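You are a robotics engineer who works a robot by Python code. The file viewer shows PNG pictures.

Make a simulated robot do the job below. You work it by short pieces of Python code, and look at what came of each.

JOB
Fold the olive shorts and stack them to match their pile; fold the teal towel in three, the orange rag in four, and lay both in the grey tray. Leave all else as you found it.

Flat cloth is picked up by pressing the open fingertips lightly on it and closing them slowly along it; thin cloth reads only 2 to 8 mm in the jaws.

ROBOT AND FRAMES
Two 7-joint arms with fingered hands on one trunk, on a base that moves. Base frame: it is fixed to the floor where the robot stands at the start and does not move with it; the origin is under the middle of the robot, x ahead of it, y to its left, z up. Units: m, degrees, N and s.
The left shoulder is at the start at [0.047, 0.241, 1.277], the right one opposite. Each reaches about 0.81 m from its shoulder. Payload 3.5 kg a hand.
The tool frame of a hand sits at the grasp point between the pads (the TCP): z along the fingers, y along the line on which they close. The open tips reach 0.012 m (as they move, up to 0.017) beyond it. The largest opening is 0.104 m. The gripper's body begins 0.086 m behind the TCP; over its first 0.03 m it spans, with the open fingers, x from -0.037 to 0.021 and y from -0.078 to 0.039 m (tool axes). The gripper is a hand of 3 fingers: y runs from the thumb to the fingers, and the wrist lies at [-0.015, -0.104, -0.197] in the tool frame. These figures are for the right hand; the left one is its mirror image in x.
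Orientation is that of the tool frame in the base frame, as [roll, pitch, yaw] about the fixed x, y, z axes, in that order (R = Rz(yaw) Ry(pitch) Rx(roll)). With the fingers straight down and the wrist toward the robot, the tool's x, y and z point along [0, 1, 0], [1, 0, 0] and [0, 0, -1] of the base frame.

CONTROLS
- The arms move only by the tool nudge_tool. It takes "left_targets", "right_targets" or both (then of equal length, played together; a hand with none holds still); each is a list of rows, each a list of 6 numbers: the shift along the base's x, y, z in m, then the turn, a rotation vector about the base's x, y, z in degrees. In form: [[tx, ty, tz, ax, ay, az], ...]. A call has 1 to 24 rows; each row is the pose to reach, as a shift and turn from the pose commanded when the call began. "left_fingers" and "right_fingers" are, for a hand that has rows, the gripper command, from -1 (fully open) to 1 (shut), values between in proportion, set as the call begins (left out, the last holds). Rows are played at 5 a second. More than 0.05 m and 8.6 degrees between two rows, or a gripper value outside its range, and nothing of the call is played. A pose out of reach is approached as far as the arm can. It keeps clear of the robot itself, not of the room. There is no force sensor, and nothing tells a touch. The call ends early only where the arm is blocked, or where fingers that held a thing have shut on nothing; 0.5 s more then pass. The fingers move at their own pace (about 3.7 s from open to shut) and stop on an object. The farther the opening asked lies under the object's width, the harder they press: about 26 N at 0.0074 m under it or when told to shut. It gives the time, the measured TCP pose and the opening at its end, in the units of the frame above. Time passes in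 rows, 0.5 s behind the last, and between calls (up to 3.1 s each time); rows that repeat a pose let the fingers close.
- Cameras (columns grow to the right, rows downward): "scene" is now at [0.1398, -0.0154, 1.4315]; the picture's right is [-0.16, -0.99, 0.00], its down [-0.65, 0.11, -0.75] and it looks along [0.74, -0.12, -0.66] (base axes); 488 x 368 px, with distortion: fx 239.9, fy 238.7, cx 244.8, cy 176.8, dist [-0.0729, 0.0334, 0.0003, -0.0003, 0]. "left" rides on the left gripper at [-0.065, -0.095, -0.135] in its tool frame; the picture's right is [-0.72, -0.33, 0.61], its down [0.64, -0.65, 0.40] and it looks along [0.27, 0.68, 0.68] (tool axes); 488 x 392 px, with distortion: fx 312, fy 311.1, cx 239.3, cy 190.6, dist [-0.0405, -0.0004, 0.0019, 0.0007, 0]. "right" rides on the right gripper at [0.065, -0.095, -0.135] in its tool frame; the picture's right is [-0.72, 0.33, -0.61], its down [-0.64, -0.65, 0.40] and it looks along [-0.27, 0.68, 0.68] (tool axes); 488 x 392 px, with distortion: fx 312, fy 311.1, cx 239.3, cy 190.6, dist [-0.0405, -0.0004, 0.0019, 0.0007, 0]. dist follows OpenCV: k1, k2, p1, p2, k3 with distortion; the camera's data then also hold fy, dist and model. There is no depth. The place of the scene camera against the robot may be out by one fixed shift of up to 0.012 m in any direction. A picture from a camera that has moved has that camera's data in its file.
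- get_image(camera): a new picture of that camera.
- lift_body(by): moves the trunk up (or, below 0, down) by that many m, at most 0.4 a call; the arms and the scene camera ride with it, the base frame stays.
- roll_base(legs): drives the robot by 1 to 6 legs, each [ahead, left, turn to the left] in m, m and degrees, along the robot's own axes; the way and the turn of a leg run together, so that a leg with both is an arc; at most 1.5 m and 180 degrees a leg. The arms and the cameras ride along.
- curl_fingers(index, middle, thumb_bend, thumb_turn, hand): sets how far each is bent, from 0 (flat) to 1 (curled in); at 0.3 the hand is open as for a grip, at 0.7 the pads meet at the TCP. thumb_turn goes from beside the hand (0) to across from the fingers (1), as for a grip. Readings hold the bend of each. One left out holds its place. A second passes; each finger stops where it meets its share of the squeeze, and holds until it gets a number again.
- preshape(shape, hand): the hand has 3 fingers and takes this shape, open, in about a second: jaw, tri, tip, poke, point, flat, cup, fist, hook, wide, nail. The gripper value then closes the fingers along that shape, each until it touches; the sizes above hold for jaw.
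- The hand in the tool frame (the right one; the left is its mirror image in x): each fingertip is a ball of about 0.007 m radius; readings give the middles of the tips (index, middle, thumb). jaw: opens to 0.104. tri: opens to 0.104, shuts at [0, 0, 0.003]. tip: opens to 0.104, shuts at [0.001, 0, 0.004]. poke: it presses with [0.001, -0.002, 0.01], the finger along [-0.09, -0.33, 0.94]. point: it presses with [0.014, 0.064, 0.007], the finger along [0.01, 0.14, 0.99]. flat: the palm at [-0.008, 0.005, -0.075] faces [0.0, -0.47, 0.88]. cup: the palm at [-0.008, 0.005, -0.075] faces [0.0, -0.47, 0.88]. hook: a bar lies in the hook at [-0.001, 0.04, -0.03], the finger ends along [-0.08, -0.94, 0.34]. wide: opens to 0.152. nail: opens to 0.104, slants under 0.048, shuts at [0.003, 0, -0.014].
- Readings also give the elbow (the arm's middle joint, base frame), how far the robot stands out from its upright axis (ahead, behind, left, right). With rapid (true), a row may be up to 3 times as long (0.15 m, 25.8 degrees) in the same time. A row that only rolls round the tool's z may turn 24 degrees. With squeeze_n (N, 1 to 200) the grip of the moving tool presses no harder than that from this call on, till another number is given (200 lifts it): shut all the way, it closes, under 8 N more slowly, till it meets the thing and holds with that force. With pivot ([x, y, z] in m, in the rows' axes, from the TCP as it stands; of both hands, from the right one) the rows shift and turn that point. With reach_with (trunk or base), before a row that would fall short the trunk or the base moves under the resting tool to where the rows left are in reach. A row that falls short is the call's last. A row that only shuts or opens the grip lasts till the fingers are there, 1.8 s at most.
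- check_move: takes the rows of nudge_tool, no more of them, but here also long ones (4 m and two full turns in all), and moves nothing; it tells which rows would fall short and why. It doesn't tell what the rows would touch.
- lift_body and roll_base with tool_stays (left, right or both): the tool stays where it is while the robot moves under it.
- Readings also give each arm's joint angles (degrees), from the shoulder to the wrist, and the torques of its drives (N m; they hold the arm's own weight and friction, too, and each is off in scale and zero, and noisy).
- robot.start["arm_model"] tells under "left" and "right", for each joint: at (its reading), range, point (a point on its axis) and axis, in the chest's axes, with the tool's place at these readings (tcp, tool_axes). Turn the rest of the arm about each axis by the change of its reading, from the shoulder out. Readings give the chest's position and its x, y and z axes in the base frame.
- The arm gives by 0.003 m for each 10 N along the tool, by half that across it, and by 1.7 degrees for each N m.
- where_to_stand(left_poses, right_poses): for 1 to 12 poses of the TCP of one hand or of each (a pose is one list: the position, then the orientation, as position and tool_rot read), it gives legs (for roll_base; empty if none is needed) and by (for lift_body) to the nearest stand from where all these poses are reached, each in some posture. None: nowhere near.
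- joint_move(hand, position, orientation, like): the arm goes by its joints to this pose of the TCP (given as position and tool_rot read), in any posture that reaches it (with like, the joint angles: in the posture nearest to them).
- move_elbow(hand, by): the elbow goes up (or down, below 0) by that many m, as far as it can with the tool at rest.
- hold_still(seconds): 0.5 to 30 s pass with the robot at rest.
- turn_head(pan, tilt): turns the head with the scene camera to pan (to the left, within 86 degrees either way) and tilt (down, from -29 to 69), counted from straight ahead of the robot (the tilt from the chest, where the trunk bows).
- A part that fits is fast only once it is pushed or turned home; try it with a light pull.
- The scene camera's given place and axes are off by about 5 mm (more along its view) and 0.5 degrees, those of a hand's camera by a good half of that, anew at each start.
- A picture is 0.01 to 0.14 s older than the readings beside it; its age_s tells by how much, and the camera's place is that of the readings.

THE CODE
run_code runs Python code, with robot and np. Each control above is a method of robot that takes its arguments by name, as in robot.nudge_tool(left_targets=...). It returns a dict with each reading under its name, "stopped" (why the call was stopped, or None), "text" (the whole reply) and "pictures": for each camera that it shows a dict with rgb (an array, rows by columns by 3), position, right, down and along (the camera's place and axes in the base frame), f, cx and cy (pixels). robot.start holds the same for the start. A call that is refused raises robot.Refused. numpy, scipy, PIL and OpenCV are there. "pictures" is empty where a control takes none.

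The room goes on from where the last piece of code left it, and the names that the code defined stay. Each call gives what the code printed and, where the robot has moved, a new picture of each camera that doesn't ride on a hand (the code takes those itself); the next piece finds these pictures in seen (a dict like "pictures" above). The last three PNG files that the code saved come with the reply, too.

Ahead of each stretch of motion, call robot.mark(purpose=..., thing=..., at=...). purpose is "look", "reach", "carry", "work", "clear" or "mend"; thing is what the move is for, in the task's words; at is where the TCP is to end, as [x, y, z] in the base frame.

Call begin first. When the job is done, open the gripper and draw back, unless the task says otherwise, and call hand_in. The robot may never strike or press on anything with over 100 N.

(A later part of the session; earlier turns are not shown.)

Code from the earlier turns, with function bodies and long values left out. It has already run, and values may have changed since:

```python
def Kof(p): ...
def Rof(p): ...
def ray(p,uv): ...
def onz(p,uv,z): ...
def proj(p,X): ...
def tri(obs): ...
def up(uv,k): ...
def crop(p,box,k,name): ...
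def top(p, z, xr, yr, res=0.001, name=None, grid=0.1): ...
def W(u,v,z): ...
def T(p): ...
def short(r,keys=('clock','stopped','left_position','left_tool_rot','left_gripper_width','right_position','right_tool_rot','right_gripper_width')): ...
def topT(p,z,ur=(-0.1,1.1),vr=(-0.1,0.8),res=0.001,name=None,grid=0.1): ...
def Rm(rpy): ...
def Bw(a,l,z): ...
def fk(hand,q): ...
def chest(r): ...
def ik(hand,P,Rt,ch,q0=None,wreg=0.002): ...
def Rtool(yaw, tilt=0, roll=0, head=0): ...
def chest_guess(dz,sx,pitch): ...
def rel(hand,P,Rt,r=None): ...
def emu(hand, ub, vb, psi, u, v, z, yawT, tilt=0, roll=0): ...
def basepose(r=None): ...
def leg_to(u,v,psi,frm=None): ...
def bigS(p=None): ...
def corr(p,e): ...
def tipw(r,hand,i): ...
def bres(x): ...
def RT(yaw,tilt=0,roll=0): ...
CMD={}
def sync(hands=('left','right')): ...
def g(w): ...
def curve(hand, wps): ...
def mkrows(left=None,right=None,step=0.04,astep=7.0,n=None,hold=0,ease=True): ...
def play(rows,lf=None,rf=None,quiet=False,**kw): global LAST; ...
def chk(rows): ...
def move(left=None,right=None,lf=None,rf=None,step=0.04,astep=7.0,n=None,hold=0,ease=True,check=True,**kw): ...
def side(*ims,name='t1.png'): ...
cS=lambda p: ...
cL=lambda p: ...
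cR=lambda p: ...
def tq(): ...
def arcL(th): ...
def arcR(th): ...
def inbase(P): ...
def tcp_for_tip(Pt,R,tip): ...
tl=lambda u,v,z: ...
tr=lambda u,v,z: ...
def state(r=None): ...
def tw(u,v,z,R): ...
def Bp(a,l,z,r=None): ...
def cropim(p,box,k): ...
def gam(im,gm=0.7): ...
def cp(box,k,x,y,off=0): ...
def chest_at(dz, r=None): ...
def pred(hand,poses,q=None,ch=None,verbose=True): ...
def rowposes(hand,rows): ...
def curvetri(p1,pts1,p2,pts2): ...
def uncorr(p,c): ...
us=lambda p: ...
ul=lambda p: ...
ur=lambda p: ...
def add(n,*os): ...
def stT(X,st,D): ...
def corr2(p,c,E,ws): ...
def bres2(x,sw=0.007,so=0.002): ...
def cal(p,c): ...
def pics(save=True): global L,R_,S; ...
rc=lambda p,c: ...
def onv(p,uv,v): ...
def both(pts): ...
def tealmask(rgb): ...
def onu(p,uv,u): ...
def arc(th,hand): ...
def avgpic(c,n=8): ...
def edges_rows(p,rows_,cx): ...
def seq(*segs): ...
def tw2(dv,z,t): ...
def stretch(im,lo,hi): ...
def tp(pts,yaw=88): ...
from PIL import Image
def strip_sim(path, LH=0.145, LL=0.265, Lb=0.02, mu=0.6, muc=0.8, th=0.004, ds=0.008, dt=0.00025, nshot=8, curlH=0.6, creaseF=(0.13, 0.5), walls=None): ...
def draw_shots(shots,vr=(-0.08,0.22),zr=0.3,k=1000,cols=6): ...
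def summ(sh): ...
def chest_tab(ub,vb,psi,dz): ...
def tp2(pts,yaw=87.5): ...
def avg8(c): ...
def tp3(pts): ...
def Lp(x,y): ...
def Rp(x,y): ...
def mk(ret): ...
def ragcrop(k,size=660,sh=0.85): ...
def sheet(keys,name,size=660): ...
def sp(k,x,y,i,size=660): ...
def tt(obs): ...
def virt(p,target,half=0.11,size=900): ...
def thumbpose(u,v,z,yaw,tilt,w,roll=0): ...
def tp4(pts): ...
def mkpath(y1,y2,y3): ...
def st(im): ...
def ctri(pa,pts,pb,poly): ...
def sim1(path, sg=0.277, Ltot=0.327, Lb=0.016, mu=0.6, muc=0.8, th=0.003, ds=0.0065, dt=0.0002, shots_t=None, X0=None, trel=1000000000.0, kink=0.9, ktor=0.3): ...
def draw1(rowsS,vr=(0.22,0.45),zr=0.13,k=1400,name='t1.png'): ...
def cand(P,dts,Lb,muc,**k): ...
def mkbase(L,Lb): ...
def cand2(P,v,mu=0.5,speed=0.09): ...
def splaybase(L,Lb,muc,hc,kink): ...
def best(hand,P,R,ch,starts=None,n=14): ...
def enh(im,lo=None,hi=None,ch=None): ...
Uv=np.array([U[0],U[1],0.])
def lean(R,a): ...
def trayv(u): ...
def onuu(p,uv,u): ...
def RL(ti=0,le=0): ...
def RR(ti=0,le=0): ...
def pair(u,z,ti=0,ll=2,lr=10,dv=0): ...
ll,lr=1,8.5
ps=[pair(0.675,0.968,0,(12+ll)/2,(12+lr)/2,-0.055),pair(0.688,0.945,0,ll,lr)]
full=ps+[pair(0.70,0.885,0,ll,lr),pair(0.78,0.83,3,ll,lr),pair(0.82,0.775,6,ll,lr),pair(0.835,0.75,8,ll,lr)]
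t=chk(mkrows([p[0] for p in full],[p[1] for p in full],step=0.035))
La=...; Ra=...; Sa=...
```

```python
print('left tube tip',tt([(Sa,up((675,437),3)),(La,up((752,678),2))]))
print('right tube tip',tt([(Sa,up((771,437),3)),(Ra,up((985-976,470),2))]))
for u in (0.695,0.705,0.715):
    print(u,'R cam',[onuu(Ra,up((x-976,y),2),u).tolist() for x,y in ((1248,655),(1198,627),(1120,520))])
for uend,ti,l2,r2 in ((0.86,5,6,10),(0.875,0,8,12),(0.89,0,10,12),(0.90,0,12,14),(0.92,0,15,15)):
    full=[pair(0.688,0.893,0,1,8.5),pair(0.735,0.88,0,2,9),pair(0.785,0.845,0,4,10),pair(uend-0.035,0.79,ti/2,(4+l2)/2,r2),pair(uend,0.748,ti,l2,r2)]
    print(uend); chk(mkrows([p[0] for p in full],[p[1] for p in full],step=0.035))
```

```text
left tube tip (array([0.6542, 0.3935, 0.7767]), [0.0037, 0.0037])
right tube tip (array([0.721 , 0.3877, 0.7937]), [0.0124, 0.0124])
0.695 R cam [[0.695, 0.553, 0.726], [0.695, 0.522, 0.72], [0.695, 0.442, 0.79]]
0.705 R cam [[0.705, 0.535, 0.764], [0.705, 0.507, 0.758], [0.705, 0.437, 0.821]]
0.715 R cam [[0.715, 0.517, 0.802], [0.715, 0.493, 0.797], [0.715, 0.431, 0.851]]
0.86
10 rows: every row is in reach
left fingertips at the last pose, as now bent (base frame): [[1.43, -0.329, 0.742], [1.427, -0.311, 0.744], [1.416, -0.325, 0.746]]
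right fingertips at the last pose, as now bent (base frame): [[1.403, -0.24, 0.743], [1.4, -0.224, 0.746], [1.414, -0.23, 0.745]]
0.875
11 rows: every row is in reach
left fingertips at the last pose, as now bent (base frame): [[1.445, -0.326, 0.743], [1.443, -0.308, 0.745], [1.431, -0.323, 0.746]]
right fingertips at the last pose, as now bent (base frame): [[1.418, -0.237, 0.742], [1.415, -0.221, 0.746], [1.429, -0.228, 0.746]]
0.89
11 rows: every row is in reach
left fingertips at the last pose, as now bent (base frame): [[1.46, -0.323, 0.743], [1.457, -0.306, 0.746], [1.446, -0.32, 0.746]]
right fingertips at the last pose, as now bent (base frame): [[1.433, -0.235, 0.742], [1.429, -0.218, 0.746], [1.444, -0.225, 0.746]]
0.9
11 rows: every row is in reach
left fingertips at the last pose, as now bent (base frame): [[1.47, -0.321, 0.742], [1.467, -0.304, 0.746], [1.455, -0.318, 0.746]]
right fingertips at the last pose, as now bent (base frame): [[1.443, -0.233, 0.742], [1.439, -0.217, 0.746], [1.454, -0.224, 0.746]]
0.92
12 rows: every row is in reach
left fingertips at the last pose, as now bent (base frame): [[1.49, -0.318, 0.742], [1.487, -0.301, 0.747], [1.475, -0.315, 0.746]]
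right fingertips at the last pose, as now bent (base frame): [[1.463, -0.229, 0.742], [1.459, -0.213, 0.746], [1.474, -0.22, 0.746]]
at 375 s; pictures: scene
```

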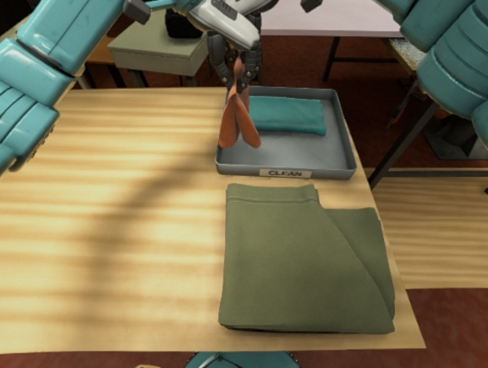

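```python
ps=[pair(0.691,0.897,0,1,8.5,-0.004),pair(0.735,0.881,0,2,9,-0.001),pair(0.785,0.852,0,3,9.5),pair(0.82,0.822,0,4,10)]
robot.mark(purpose='carry',thing='orange rag',at=list(map(float,W(0.885,0.47,0.748))))
move([p[0] for p in ps],[p[1] for p in ps],step=0.017); pics()
Sa,La,Ra=avg8('scene'),avg8('left'),avg8('right')
i1,_,_=virt(Sa,W(0.77,0.43,0.76),0.16,1000); Image.fromarray(i1).save('t1.png')
```

```text
t 378.5 stopped None
left T [0.8192 0.3816 0.8219] err [-0.9  0.7 -0.1] rot [-179.9, -4.1, 99.8] w 0.0 q [88.2, -3.3, -67.6, 56.9, 83.2, -67.9, -41.5]
right T [0.8246 0.4723 0.8212] err [ 0.4 -0.1 -0.8] rot [179.6, 9.9, -80.4] w 0.0 q [96.9, 26.3, -83.3, 58.0, 111.1, -61.9, -67.2]
elbows [0.504 0.206 0.989] [1.05  0.197 1.028]
noise 1.0492947021297645
noise 3.149099952146628
noise 4.733125136250878
at 379 s; pictures: scene, h.png, t1.png
```

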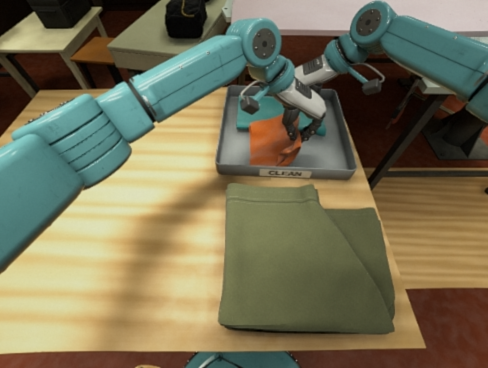

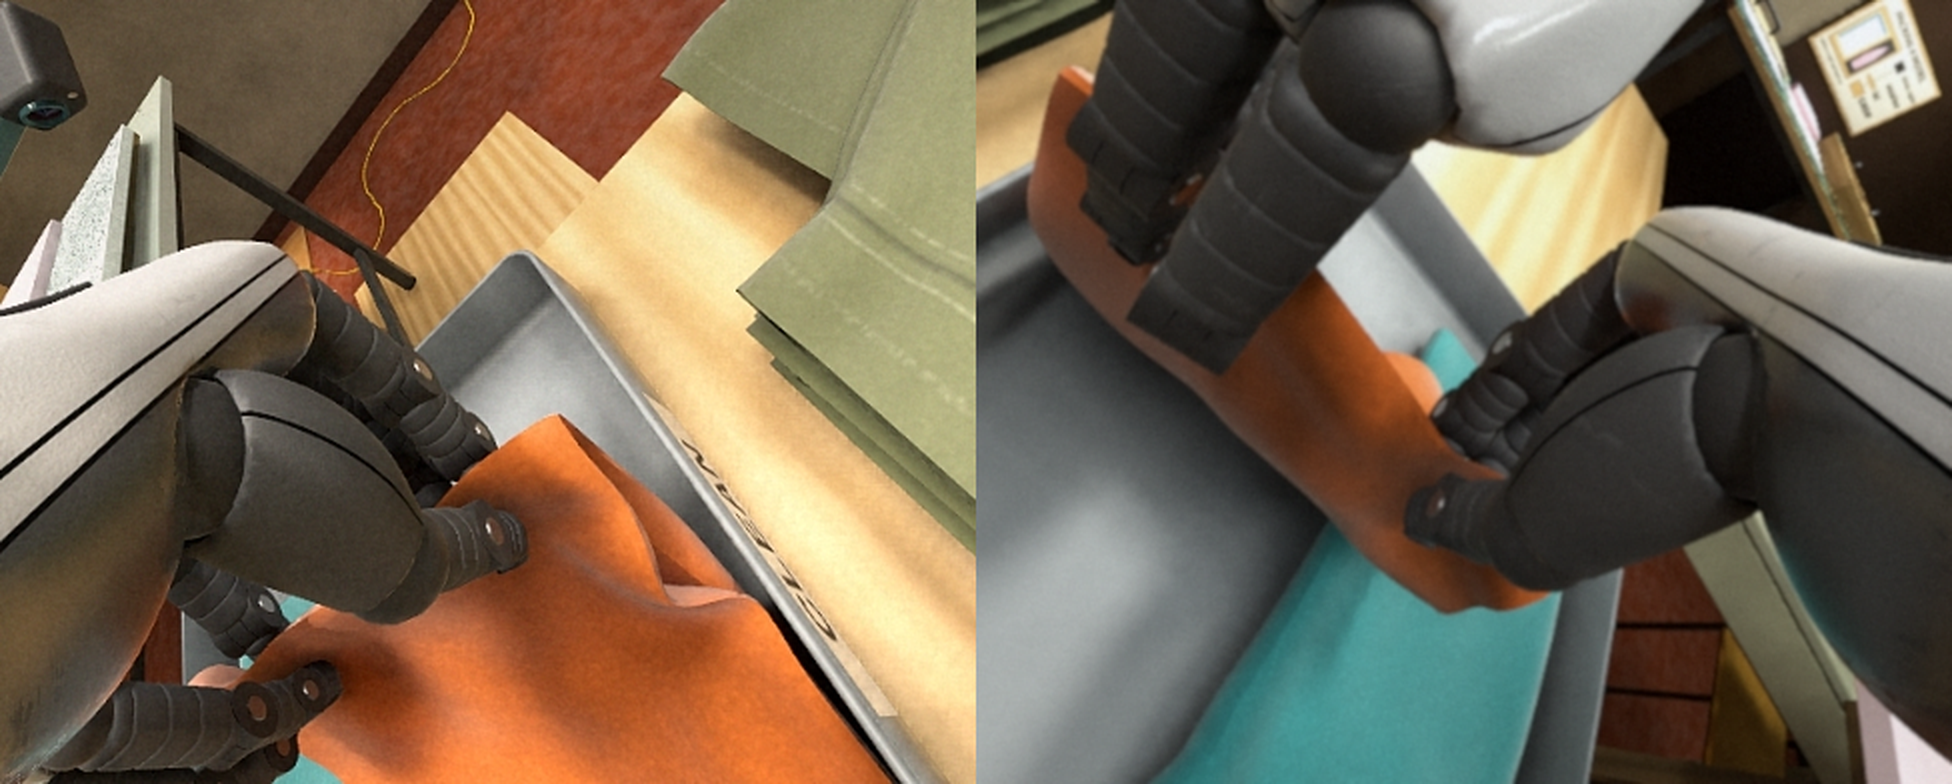

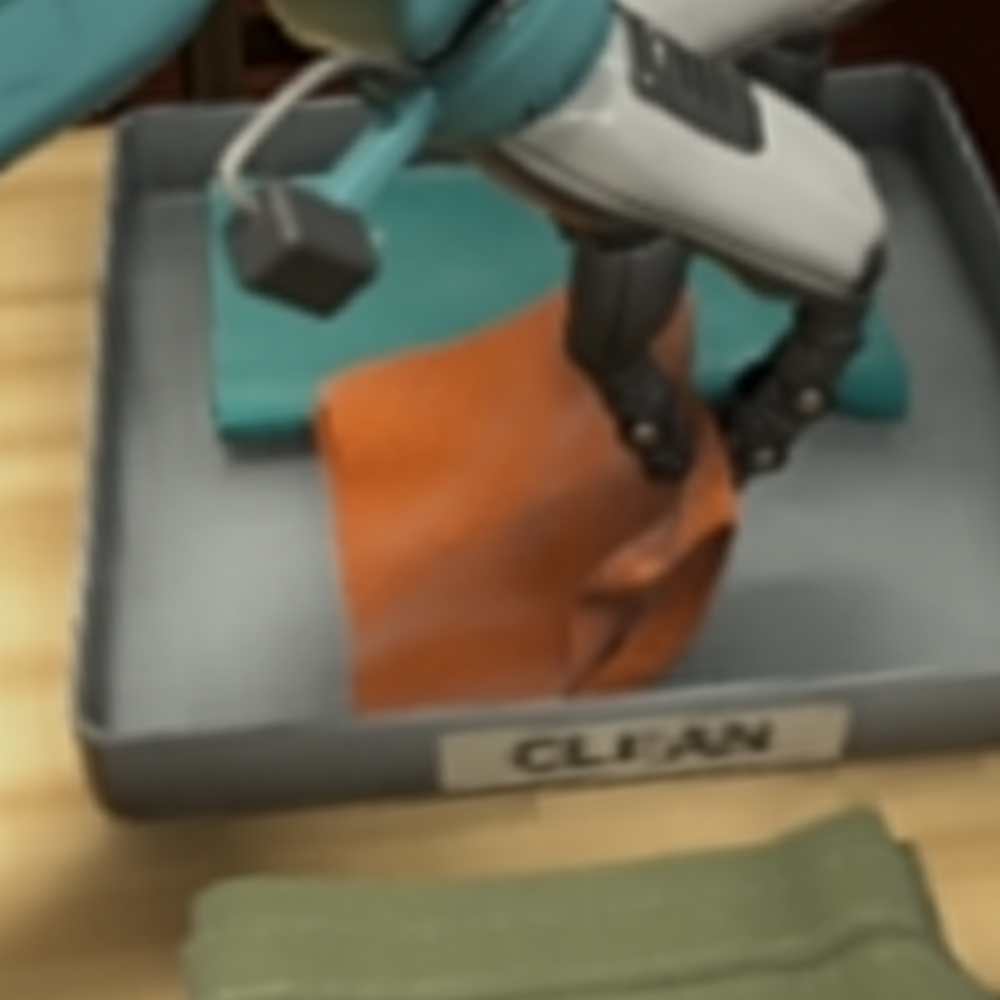

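```python
def pr(u,z,ti,l2,r2,dz=0.0):
    a,b=pair(u,z,ti,l2,r2); return a,(b[0]+[0,0,dz],b[1])
ps=[pr(0.852,0.792,3,5,10,0.001),pr(0.874,0.766,7,7,11,0.003),pr(0.886,0.749,10,8,11,0.005)]
rows=mkrows([p[0] for p in ps],[p[1] for p in ps],step=0.017); t=chk(rows)
if 'every row' in t:
    play(rows); pics()
    Sa,La,Ra=avg8('scene'),avg8('left'),avg8('right')
    i1,_,_=virt(Sa,W(0.80,0.43,0.74),0.16,1000); Image.fromarray(i1).save('t1.png')
    topT(Sa,0.733,(0.6,1.0),(0.3,0.68),0.0004,'t2.png',0.05)
```

```text
7 rows: left hand would fall short: row 7 (row 7: joint 2 at its end (1 is at the shoulder); short by 0.008 m and 1.0 degrees; the last pose is in reach with the trunk moved by -0.1 m; with reach_with the robot looks for a place from which the rows are in reach)
left fingertips at the last pose, as now bent (base frame): [[1.456, -0.324, 0.743], [1.453, -0.306, 0.745], [1.441, -0.321, 0.748]]
right fingertips at the last pose, as now bent (base frame): [[1.429, -0.236, 0.749], [1.425, -0.22, 0.753], [1.439, -0.226, 0.751]]
at 379 s; pictures: scene
```

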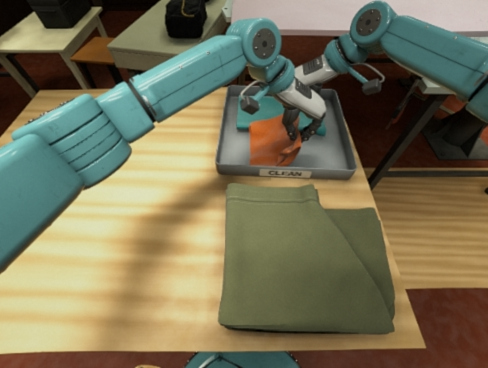

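```python
def pr(u,z,tl,tr,l2,r2,dz=0.0):
    v=0.389+trayv(u)
    return (W(u,v,z),RL(tl,l2)),(W(u+0.0043,v+0.0918,z+dz),RR(tr,r2))
ps=[pr(0.852,0.792,1,3,6,10,0.001),pr(0.874,0.766,2,7,8,11,0.003),pr(0.886,0.749,3,10,10,11,0.005)]
rows=mkrows([p[0] for p in ps],[p[1] for p in ps],step=0.017); t=chk(rows)
if 'every row' in t:
    play(rows); pics()
    Sa,La,Ra=avg8('scene'),avg8('left'),avg8('right')
    i1,_,_=virt(Sa,W(0.80,0.43,0.74),0.16,1000); Image.fromarray(i1).save('t1.png')
    topT(Sa,0.733,(0.6,1.0),(0.3,0.68),0.0004,'t2.png',0.05)
```

```text
7 rows: every row is in reach
left fingertips at the last pose, as now bent (base frame): [[1.456, -0.324, 0.743], [1.453, -0.306, 0.746], [1.442, -0.321, 0.747]]
right fingertips at the last pose, as now bent (base frame): [[1.429, -0.236, 0.749], [1.425, -0.22, 0.753], [1.439, -0.226, 0.751]]
t 380.5 stopped None
left T [0.8852 0.3782 0.7487] err [-0.9  0.4 -0.3] rot [-176.5, -10.2, 99.6] w 0.0 q [89.9, -17.5, -87.4, 38.3, 90.9, -51.1, -45.7]
right T [0.8908 0.4683 0.7531] err [ 0.7 -0.9 -0.9] rot [169.4, 10.9, -80.4] w 0.0 q [84.3, 31.7, -74.2, 48.7, 121.3, -63.6, -91.6]
elbows [0.578 0.186 0.992] [1.076 0.172 0.975]
noise 1.0500066392062921
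noise 3.139147787882114
noise 6.211450804062715
at 380 s; pictures: scene, h.png, t1.png, t2.png
```

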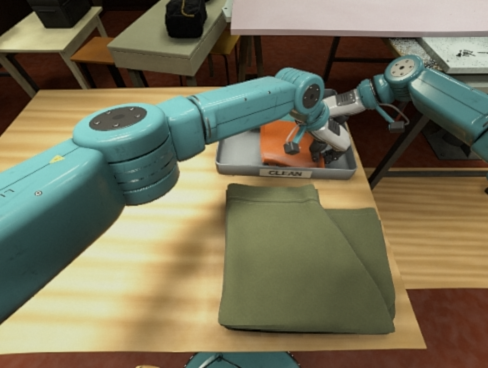

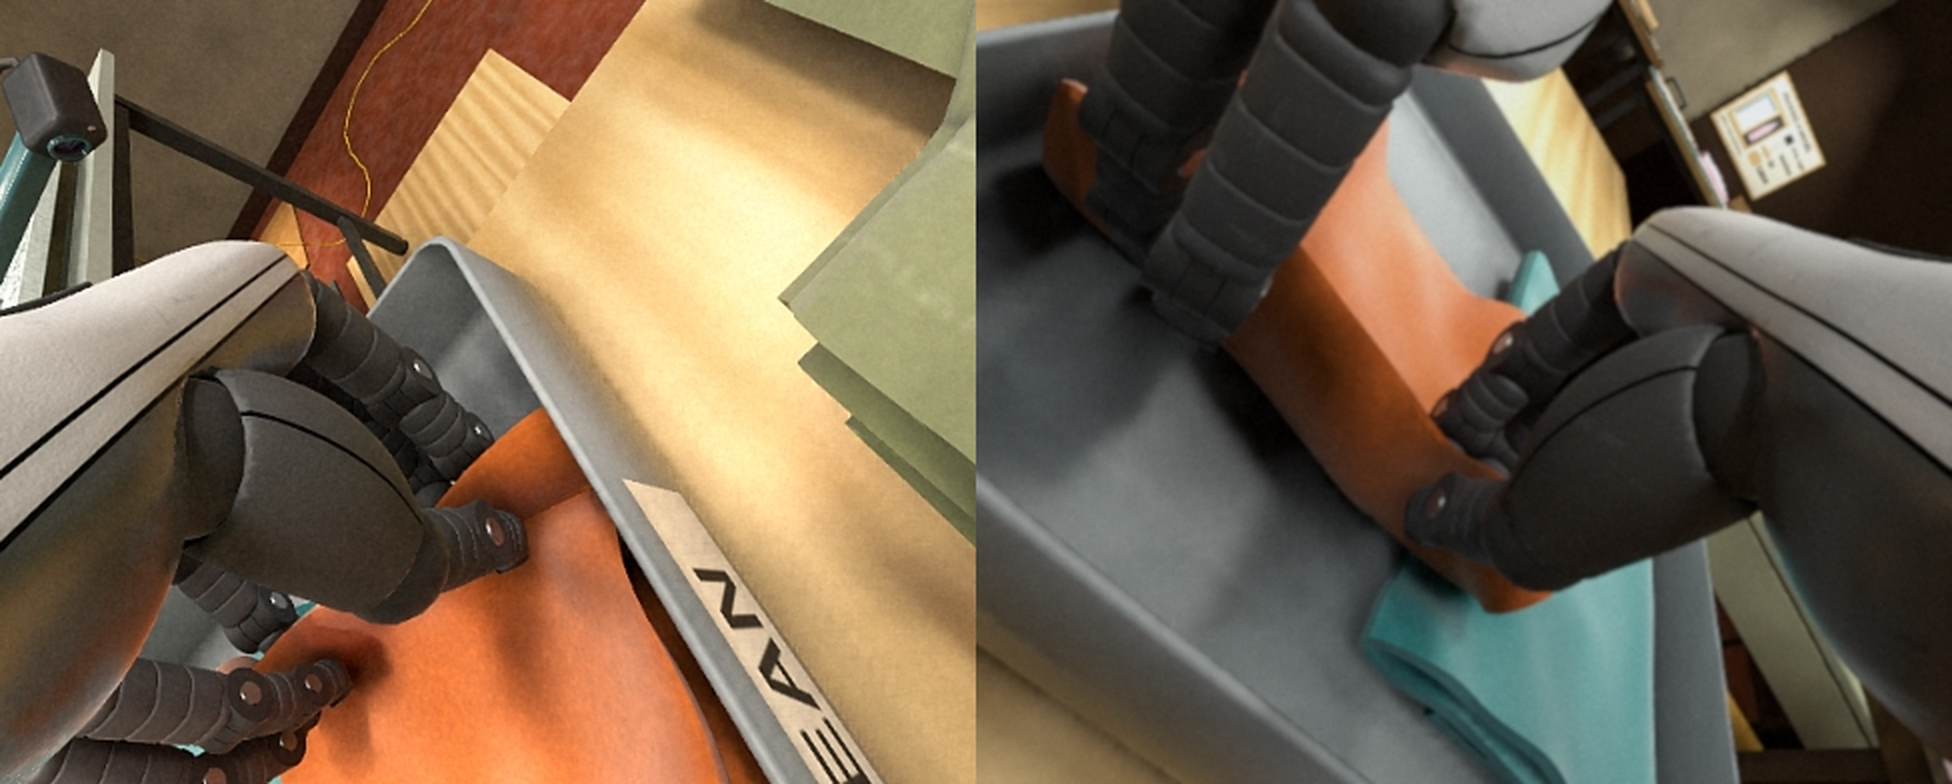

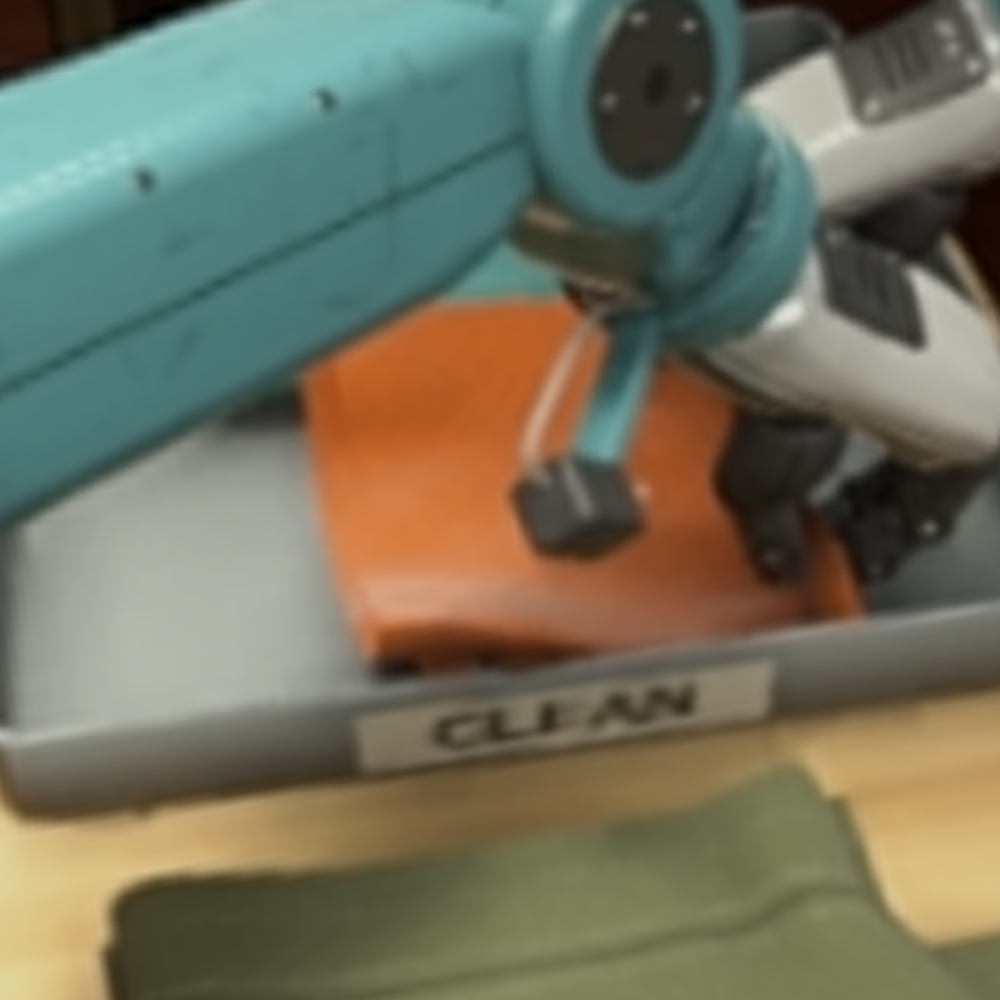

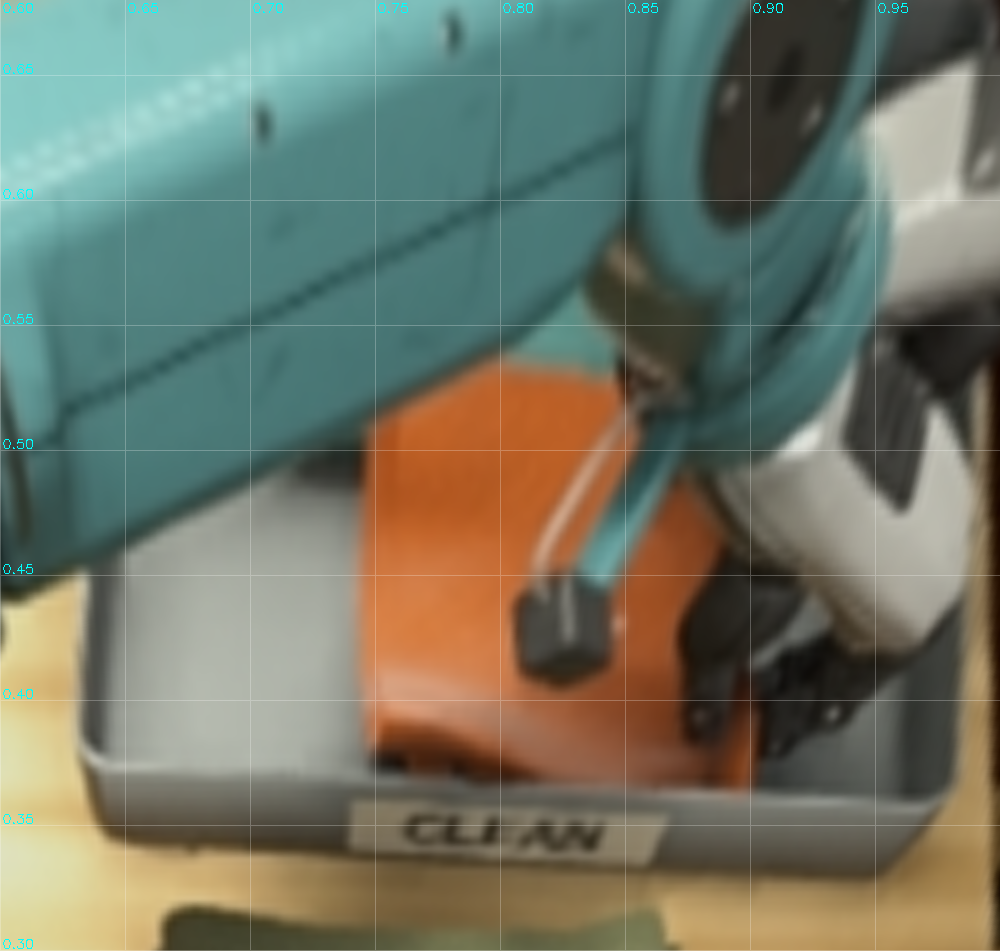

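```python
robot.mark(purpose='clear',thing='orange rag',at=list(map(float,W(0.895,0.468,0.80))))
l0,r0=CMD['left'],CMD['right']
rows=mkrows(left=[(l0[0]+Uv*0.007+[0,0,0.004],RL(0,11))],right=[(r0[0]+Uv*0.007+[0,0,0.006],RR(8,11))],n=7,ease=False); t=chk(rows)
if 'every row' in t:
    play(rows,lf=g(0.046),rf=g(0.046)); pics()
    Sa,La,Ra=avg8('scene'),avg8('left'),avg8('right')
    i1,_,_=virt(Sa,W(0.84,0.42,0.74),0.12,1000); Image.fromarray(i1).save('t1.png')
```

```text
7 rows: every row is in reach
left fingertips at the last pose, as now bent (base frame): [[1.463, -0.322, 0.748], [1.46, -0.305, 0.751], [1.448, -0.319, 0.751]]
right fingertips at the last pose, as now bent (base frame): [[1.436, -0.234, 0.755], [1.432, -0.218, 0.759], [1.446, -0.224, 0.757]]
t 382.3 stopped None
left T [0.893  0.3772 0.752 ] err [ 0.1 -0.4 -1. ] rot [-179.4, -10.8, 99.7] w 0.0462 q [89.2, -16.3, -86.3, 40.5, 90.7, -49.0, -45.9]
right T [0.8977 0.4697 0.7598] err [ 0.4  0.4 -0.2] rot [171.3, 11.0, -80.5] w 0.0463 q [85.7, 32.5, -75.0, 50.0, 119.7, -63.8, -89.5]
elbows [0.573 0.187 0.989] [1.08  0.173 0.982]
noise 1.0513299507738654
noise 3.265728996956703
noise 1.7392532130401446
at 382 s; pictures: scene, h.png, t1.png
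```

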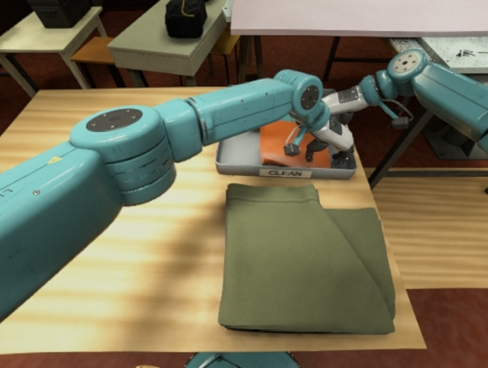

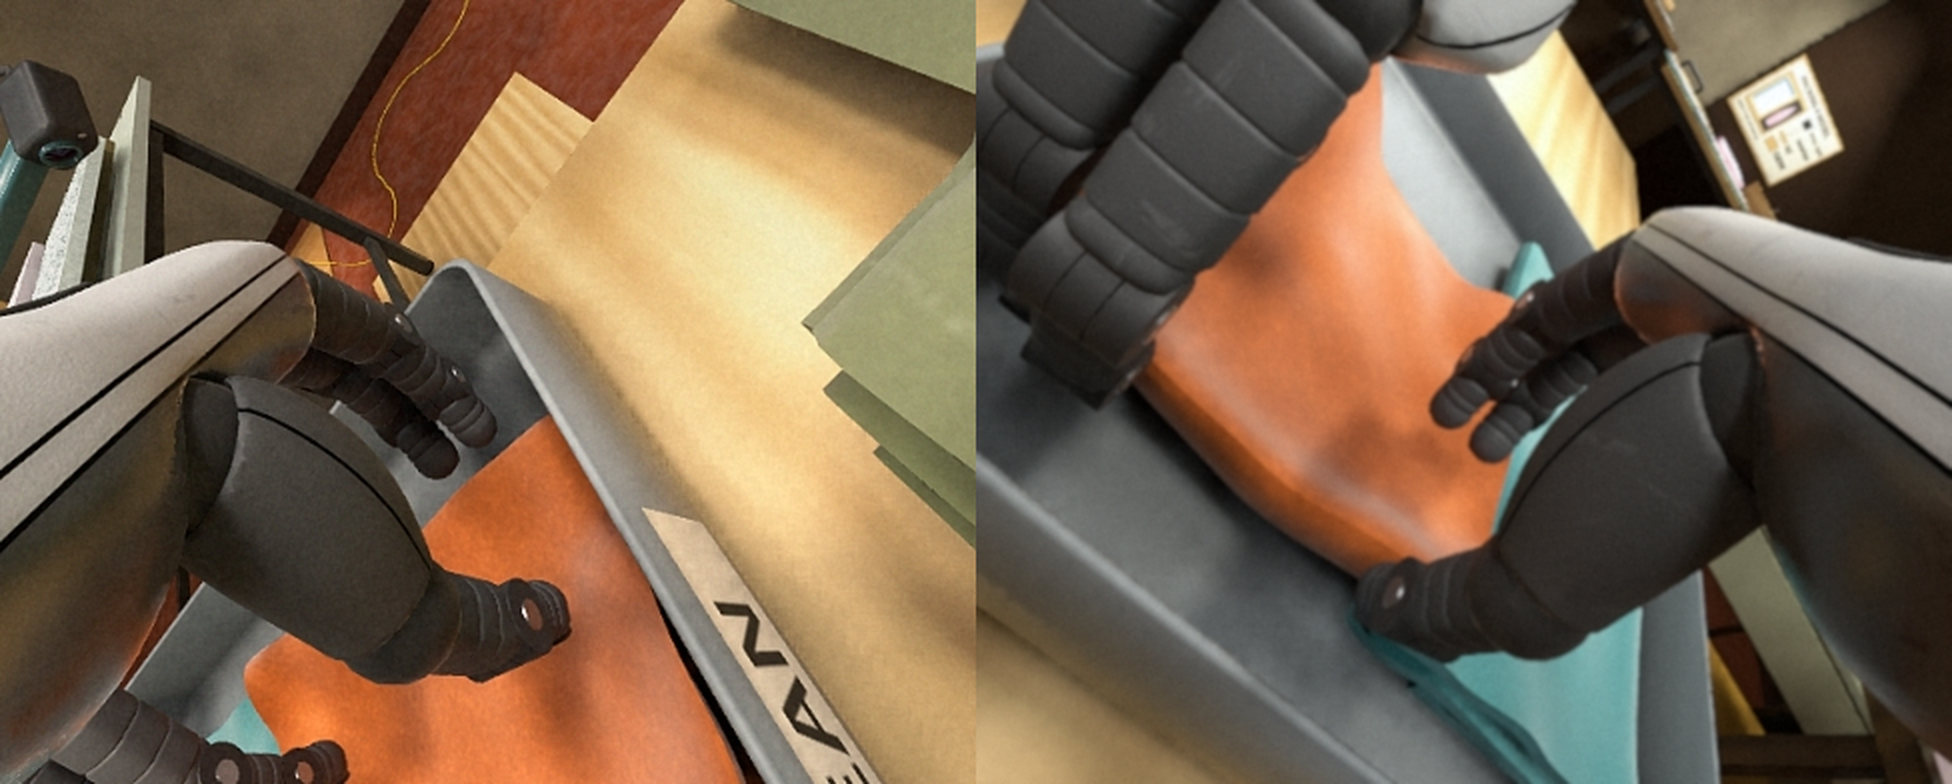

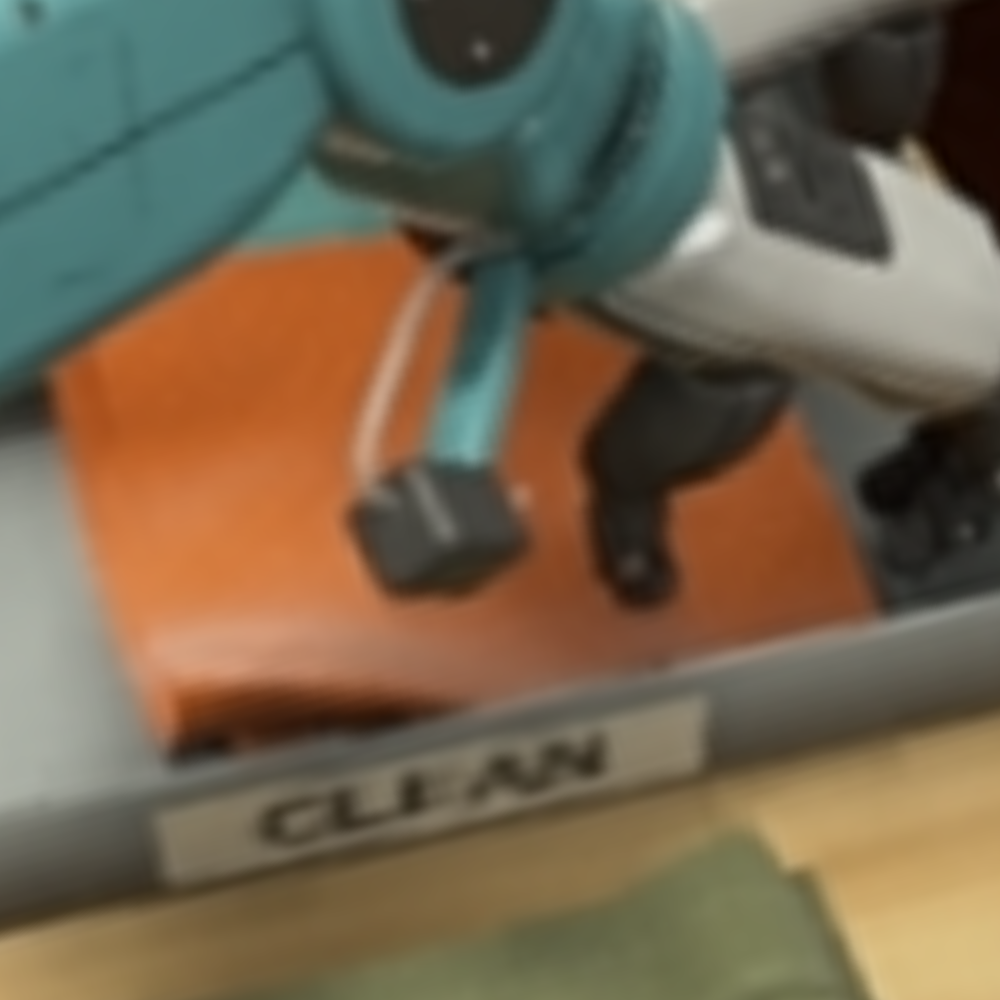

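```python
lp=[(W(0.888,0.377,0.795),RL(0,11)),(W(0.82,0.36,0.885),lean(RT(8),9)),(W(0.66,0.33,0.93),RT(40,5))]
rp=[(W(0.898,0.467,0.803),RR(6,11)),(W(0.915,0.43,0.89),lean(RT(168),9)),(W(0.96,0.34,0.94),RT(135,5))]
rows=mkrows(lp,rp,step=0.035); t=chk(rows)
a=pred('left',rowposes('left',rows)); b=pred('right',rowposes('right',rows))
if 'every row' in t and min(o[2][2] for o in a+b)>0.88:
    robot.mark(purpose='clear',thing='orange rag',at=list(map(float,rp[-1][0])))
    play(rows,lf=-1,rf=-1); pics()
    Sa,La,Ra=avg8('scene'),avg8('left'),avg8('right')
    i1,_,_=virt(Sa,W(0.80,0.48,0.74),0.19,1100); Image.fromarray(i1).save('t1.png')
    topT(Sa,0.735,(0.6,1.0),(0.3,0.70),0.0004,'t2.png',0.05)
```

```text
12 rows: every row is in reach
left fingertips at the last pose, as now bent (base frame): [[1.262, -0.395, 0.928], [1.249, -0.384, 0.928], [1.22, -0.439, 0.924]]
right fingertips at the last pose, as now bent (base frame): [[1.501, -0.33, 0.938], [1.51, -0.316, 0.939], [1.556, -0.358, 0.934]]
left end q [107.  38. -82. 114.  75. -61.  30.] maxerr 0.0 elbow end [0.296 0.171 1.077] lowest [0.566 0.192 0.997]
right end q [108.  71. -81. 112.  98. -58.  -4.] maxerr 0.0 elbow end [1.217 0.042 1.075] lowest [1.087 0.172 0.991]
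t 385.1 stopped None
left T [0.6599 0.3295 0.9292] err [ 0.  -0.5 -0.8] rot [175.0, 0.3, 142.2] w 0.097 q [109.1, 38.5, -84.5, 114.1, 76.1, -58.5, 30.9]
right T [0.9599 0.3395 0.9395] err [ 0.  -0.5 -0.5] rot [174.8, 0.0, -122.8] w 0.0986 q [107.8, 71.0, -81.1, 112.2, 97.7, -58.1, -3.8]
elbows [0.295 0.169 1.085] [1.218 0.041 1.075]
noise 1.073273714531696
noise 6.622491947553853
noise 2.9532640154348355
at 387 s; pictures: scene, h.png, t1.png, t2.png
```

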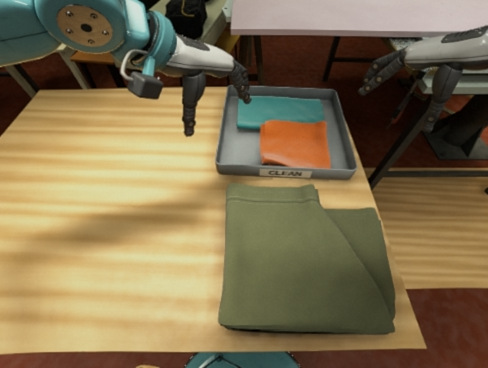

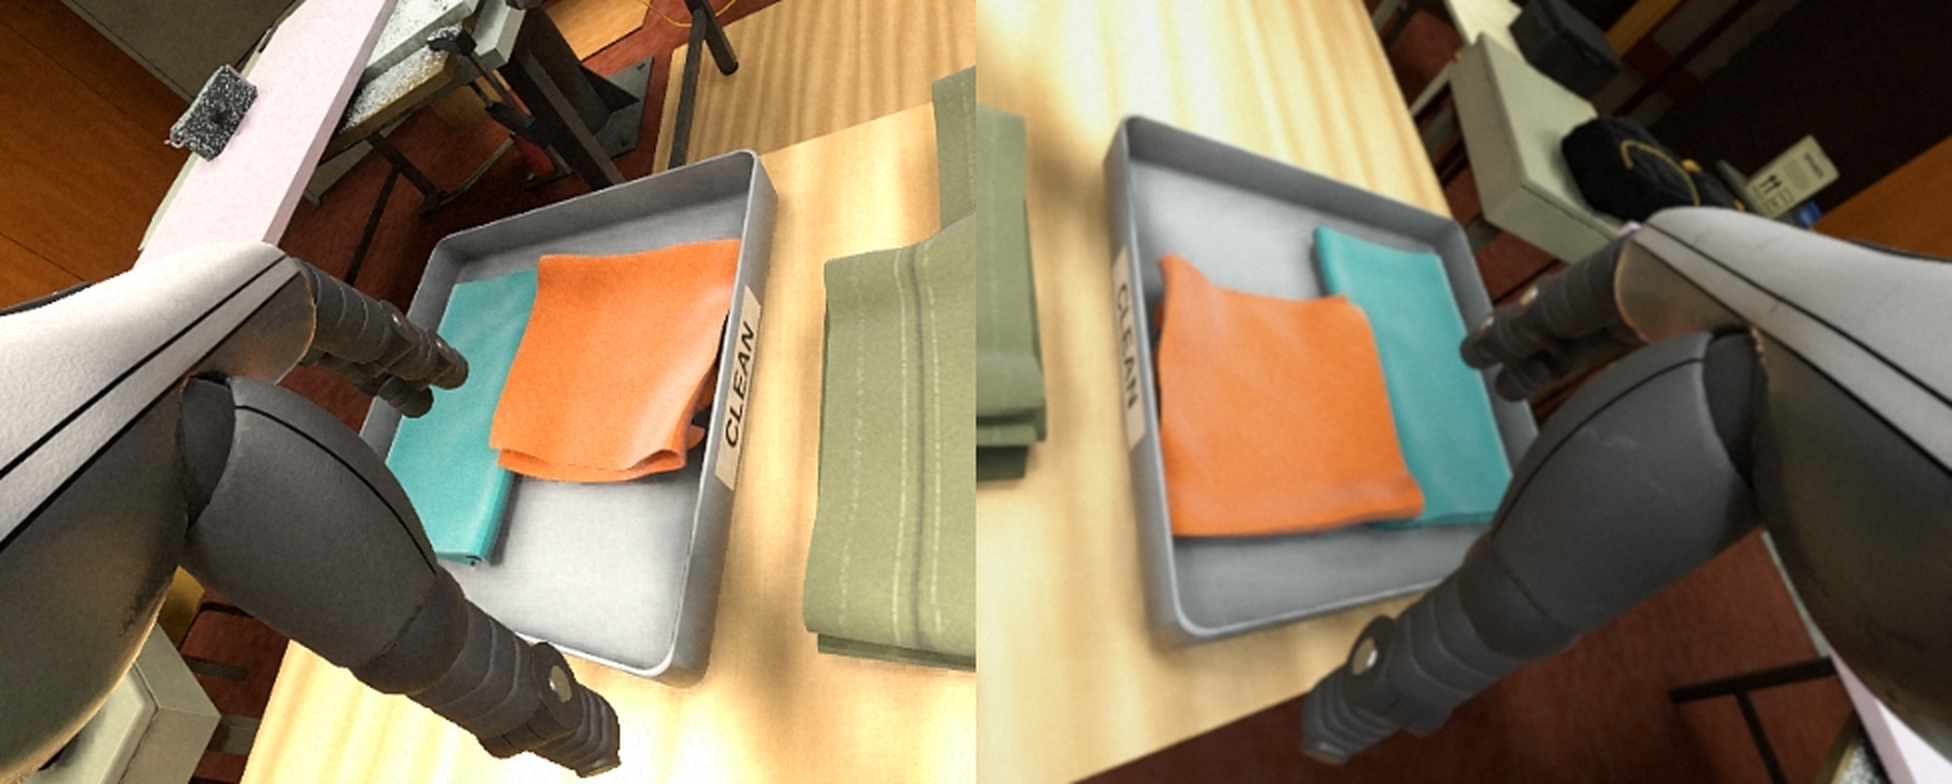

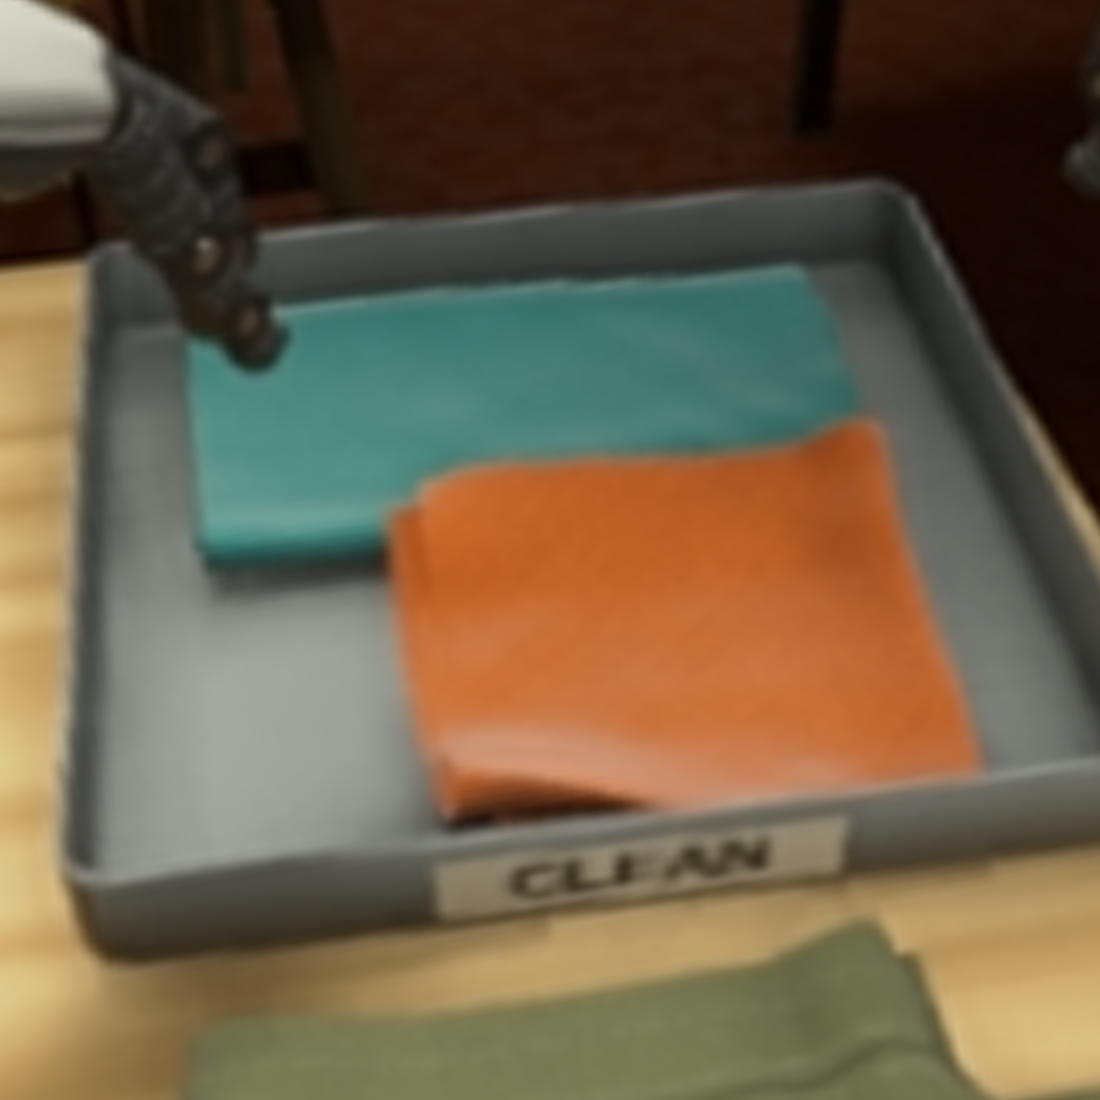

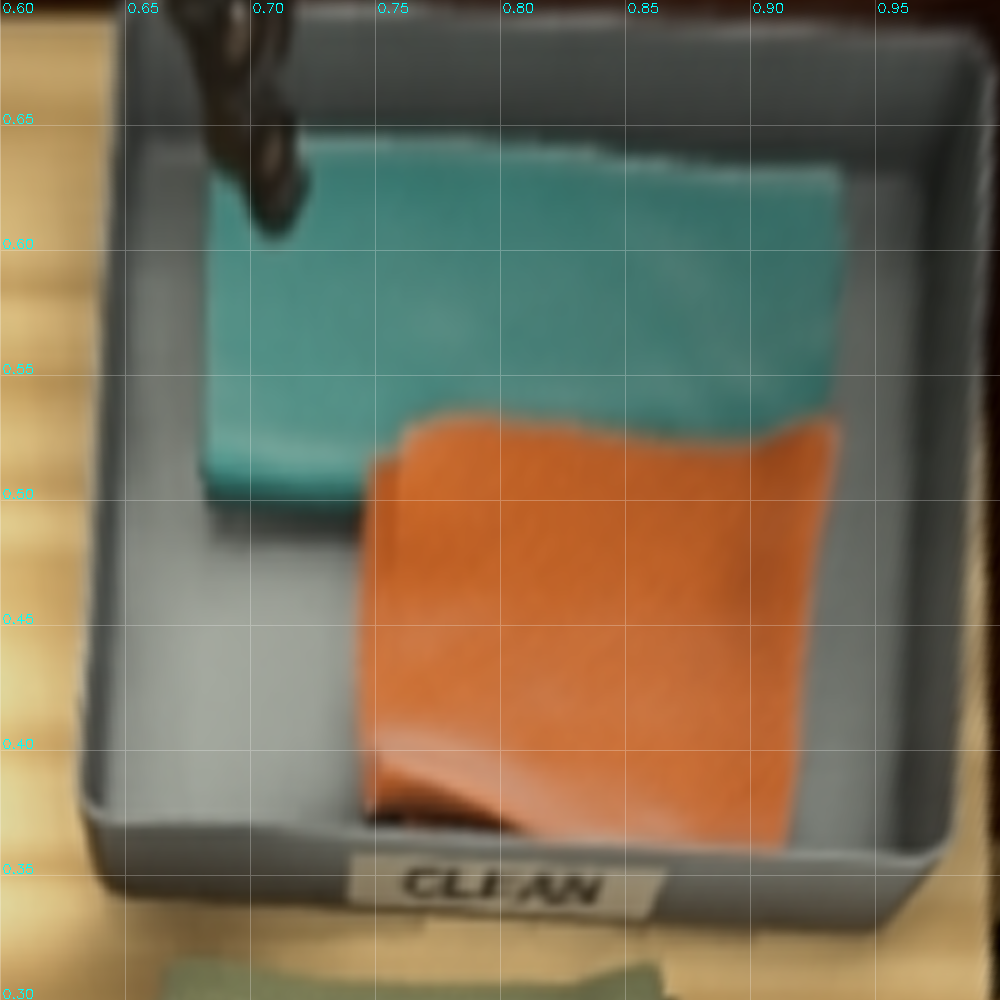

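```python
i1,b1,_=virt(La,W(0.79,0.42,0.735),0.105,950); i2,b2,_=virt(Ra,W(0.84,0.42,0.735),0.115,950)
side(i1,i2,name='t1.png')
_,bs,_=virt(Sa,W(0.80,0.48,0.74),0.19,1100)
print('far right',tt([(Sa,bs(878,422)),(La,up((540,256),2)),(Ra,up((1421-976,503),2))]))
print('far left top',tt([(Sa,bs(422,488)),(La,up((490,446),2))]))
print('far left 2nd',tt([(Sa,bs(390,513)),(La,up((499,463),2)),(Ra,up((1346-976,296),2))]))
print('near left top',tt([(Sa,bs(450,765)),(La,up((672,450),2)),(Ra,up((1168-976,256),2))]))
```

```text
far right (array([0.9202, 0.4991, 0.7614]), [0.0019, 0.0021, 0.002])
far left top (array([0.7606, 0.512 , 0.7483]), [0.0006, 0.0006])
far left 2nd (array([0.7481, 0.5016, 0.7466]), [0.0006, 0.0003, 0.0004])
near left top (array([0.7486, 0.3637, 0.7663]), [0.0047, 0.0012, 0.0039])
at 387 s; pictures: t1.png
```

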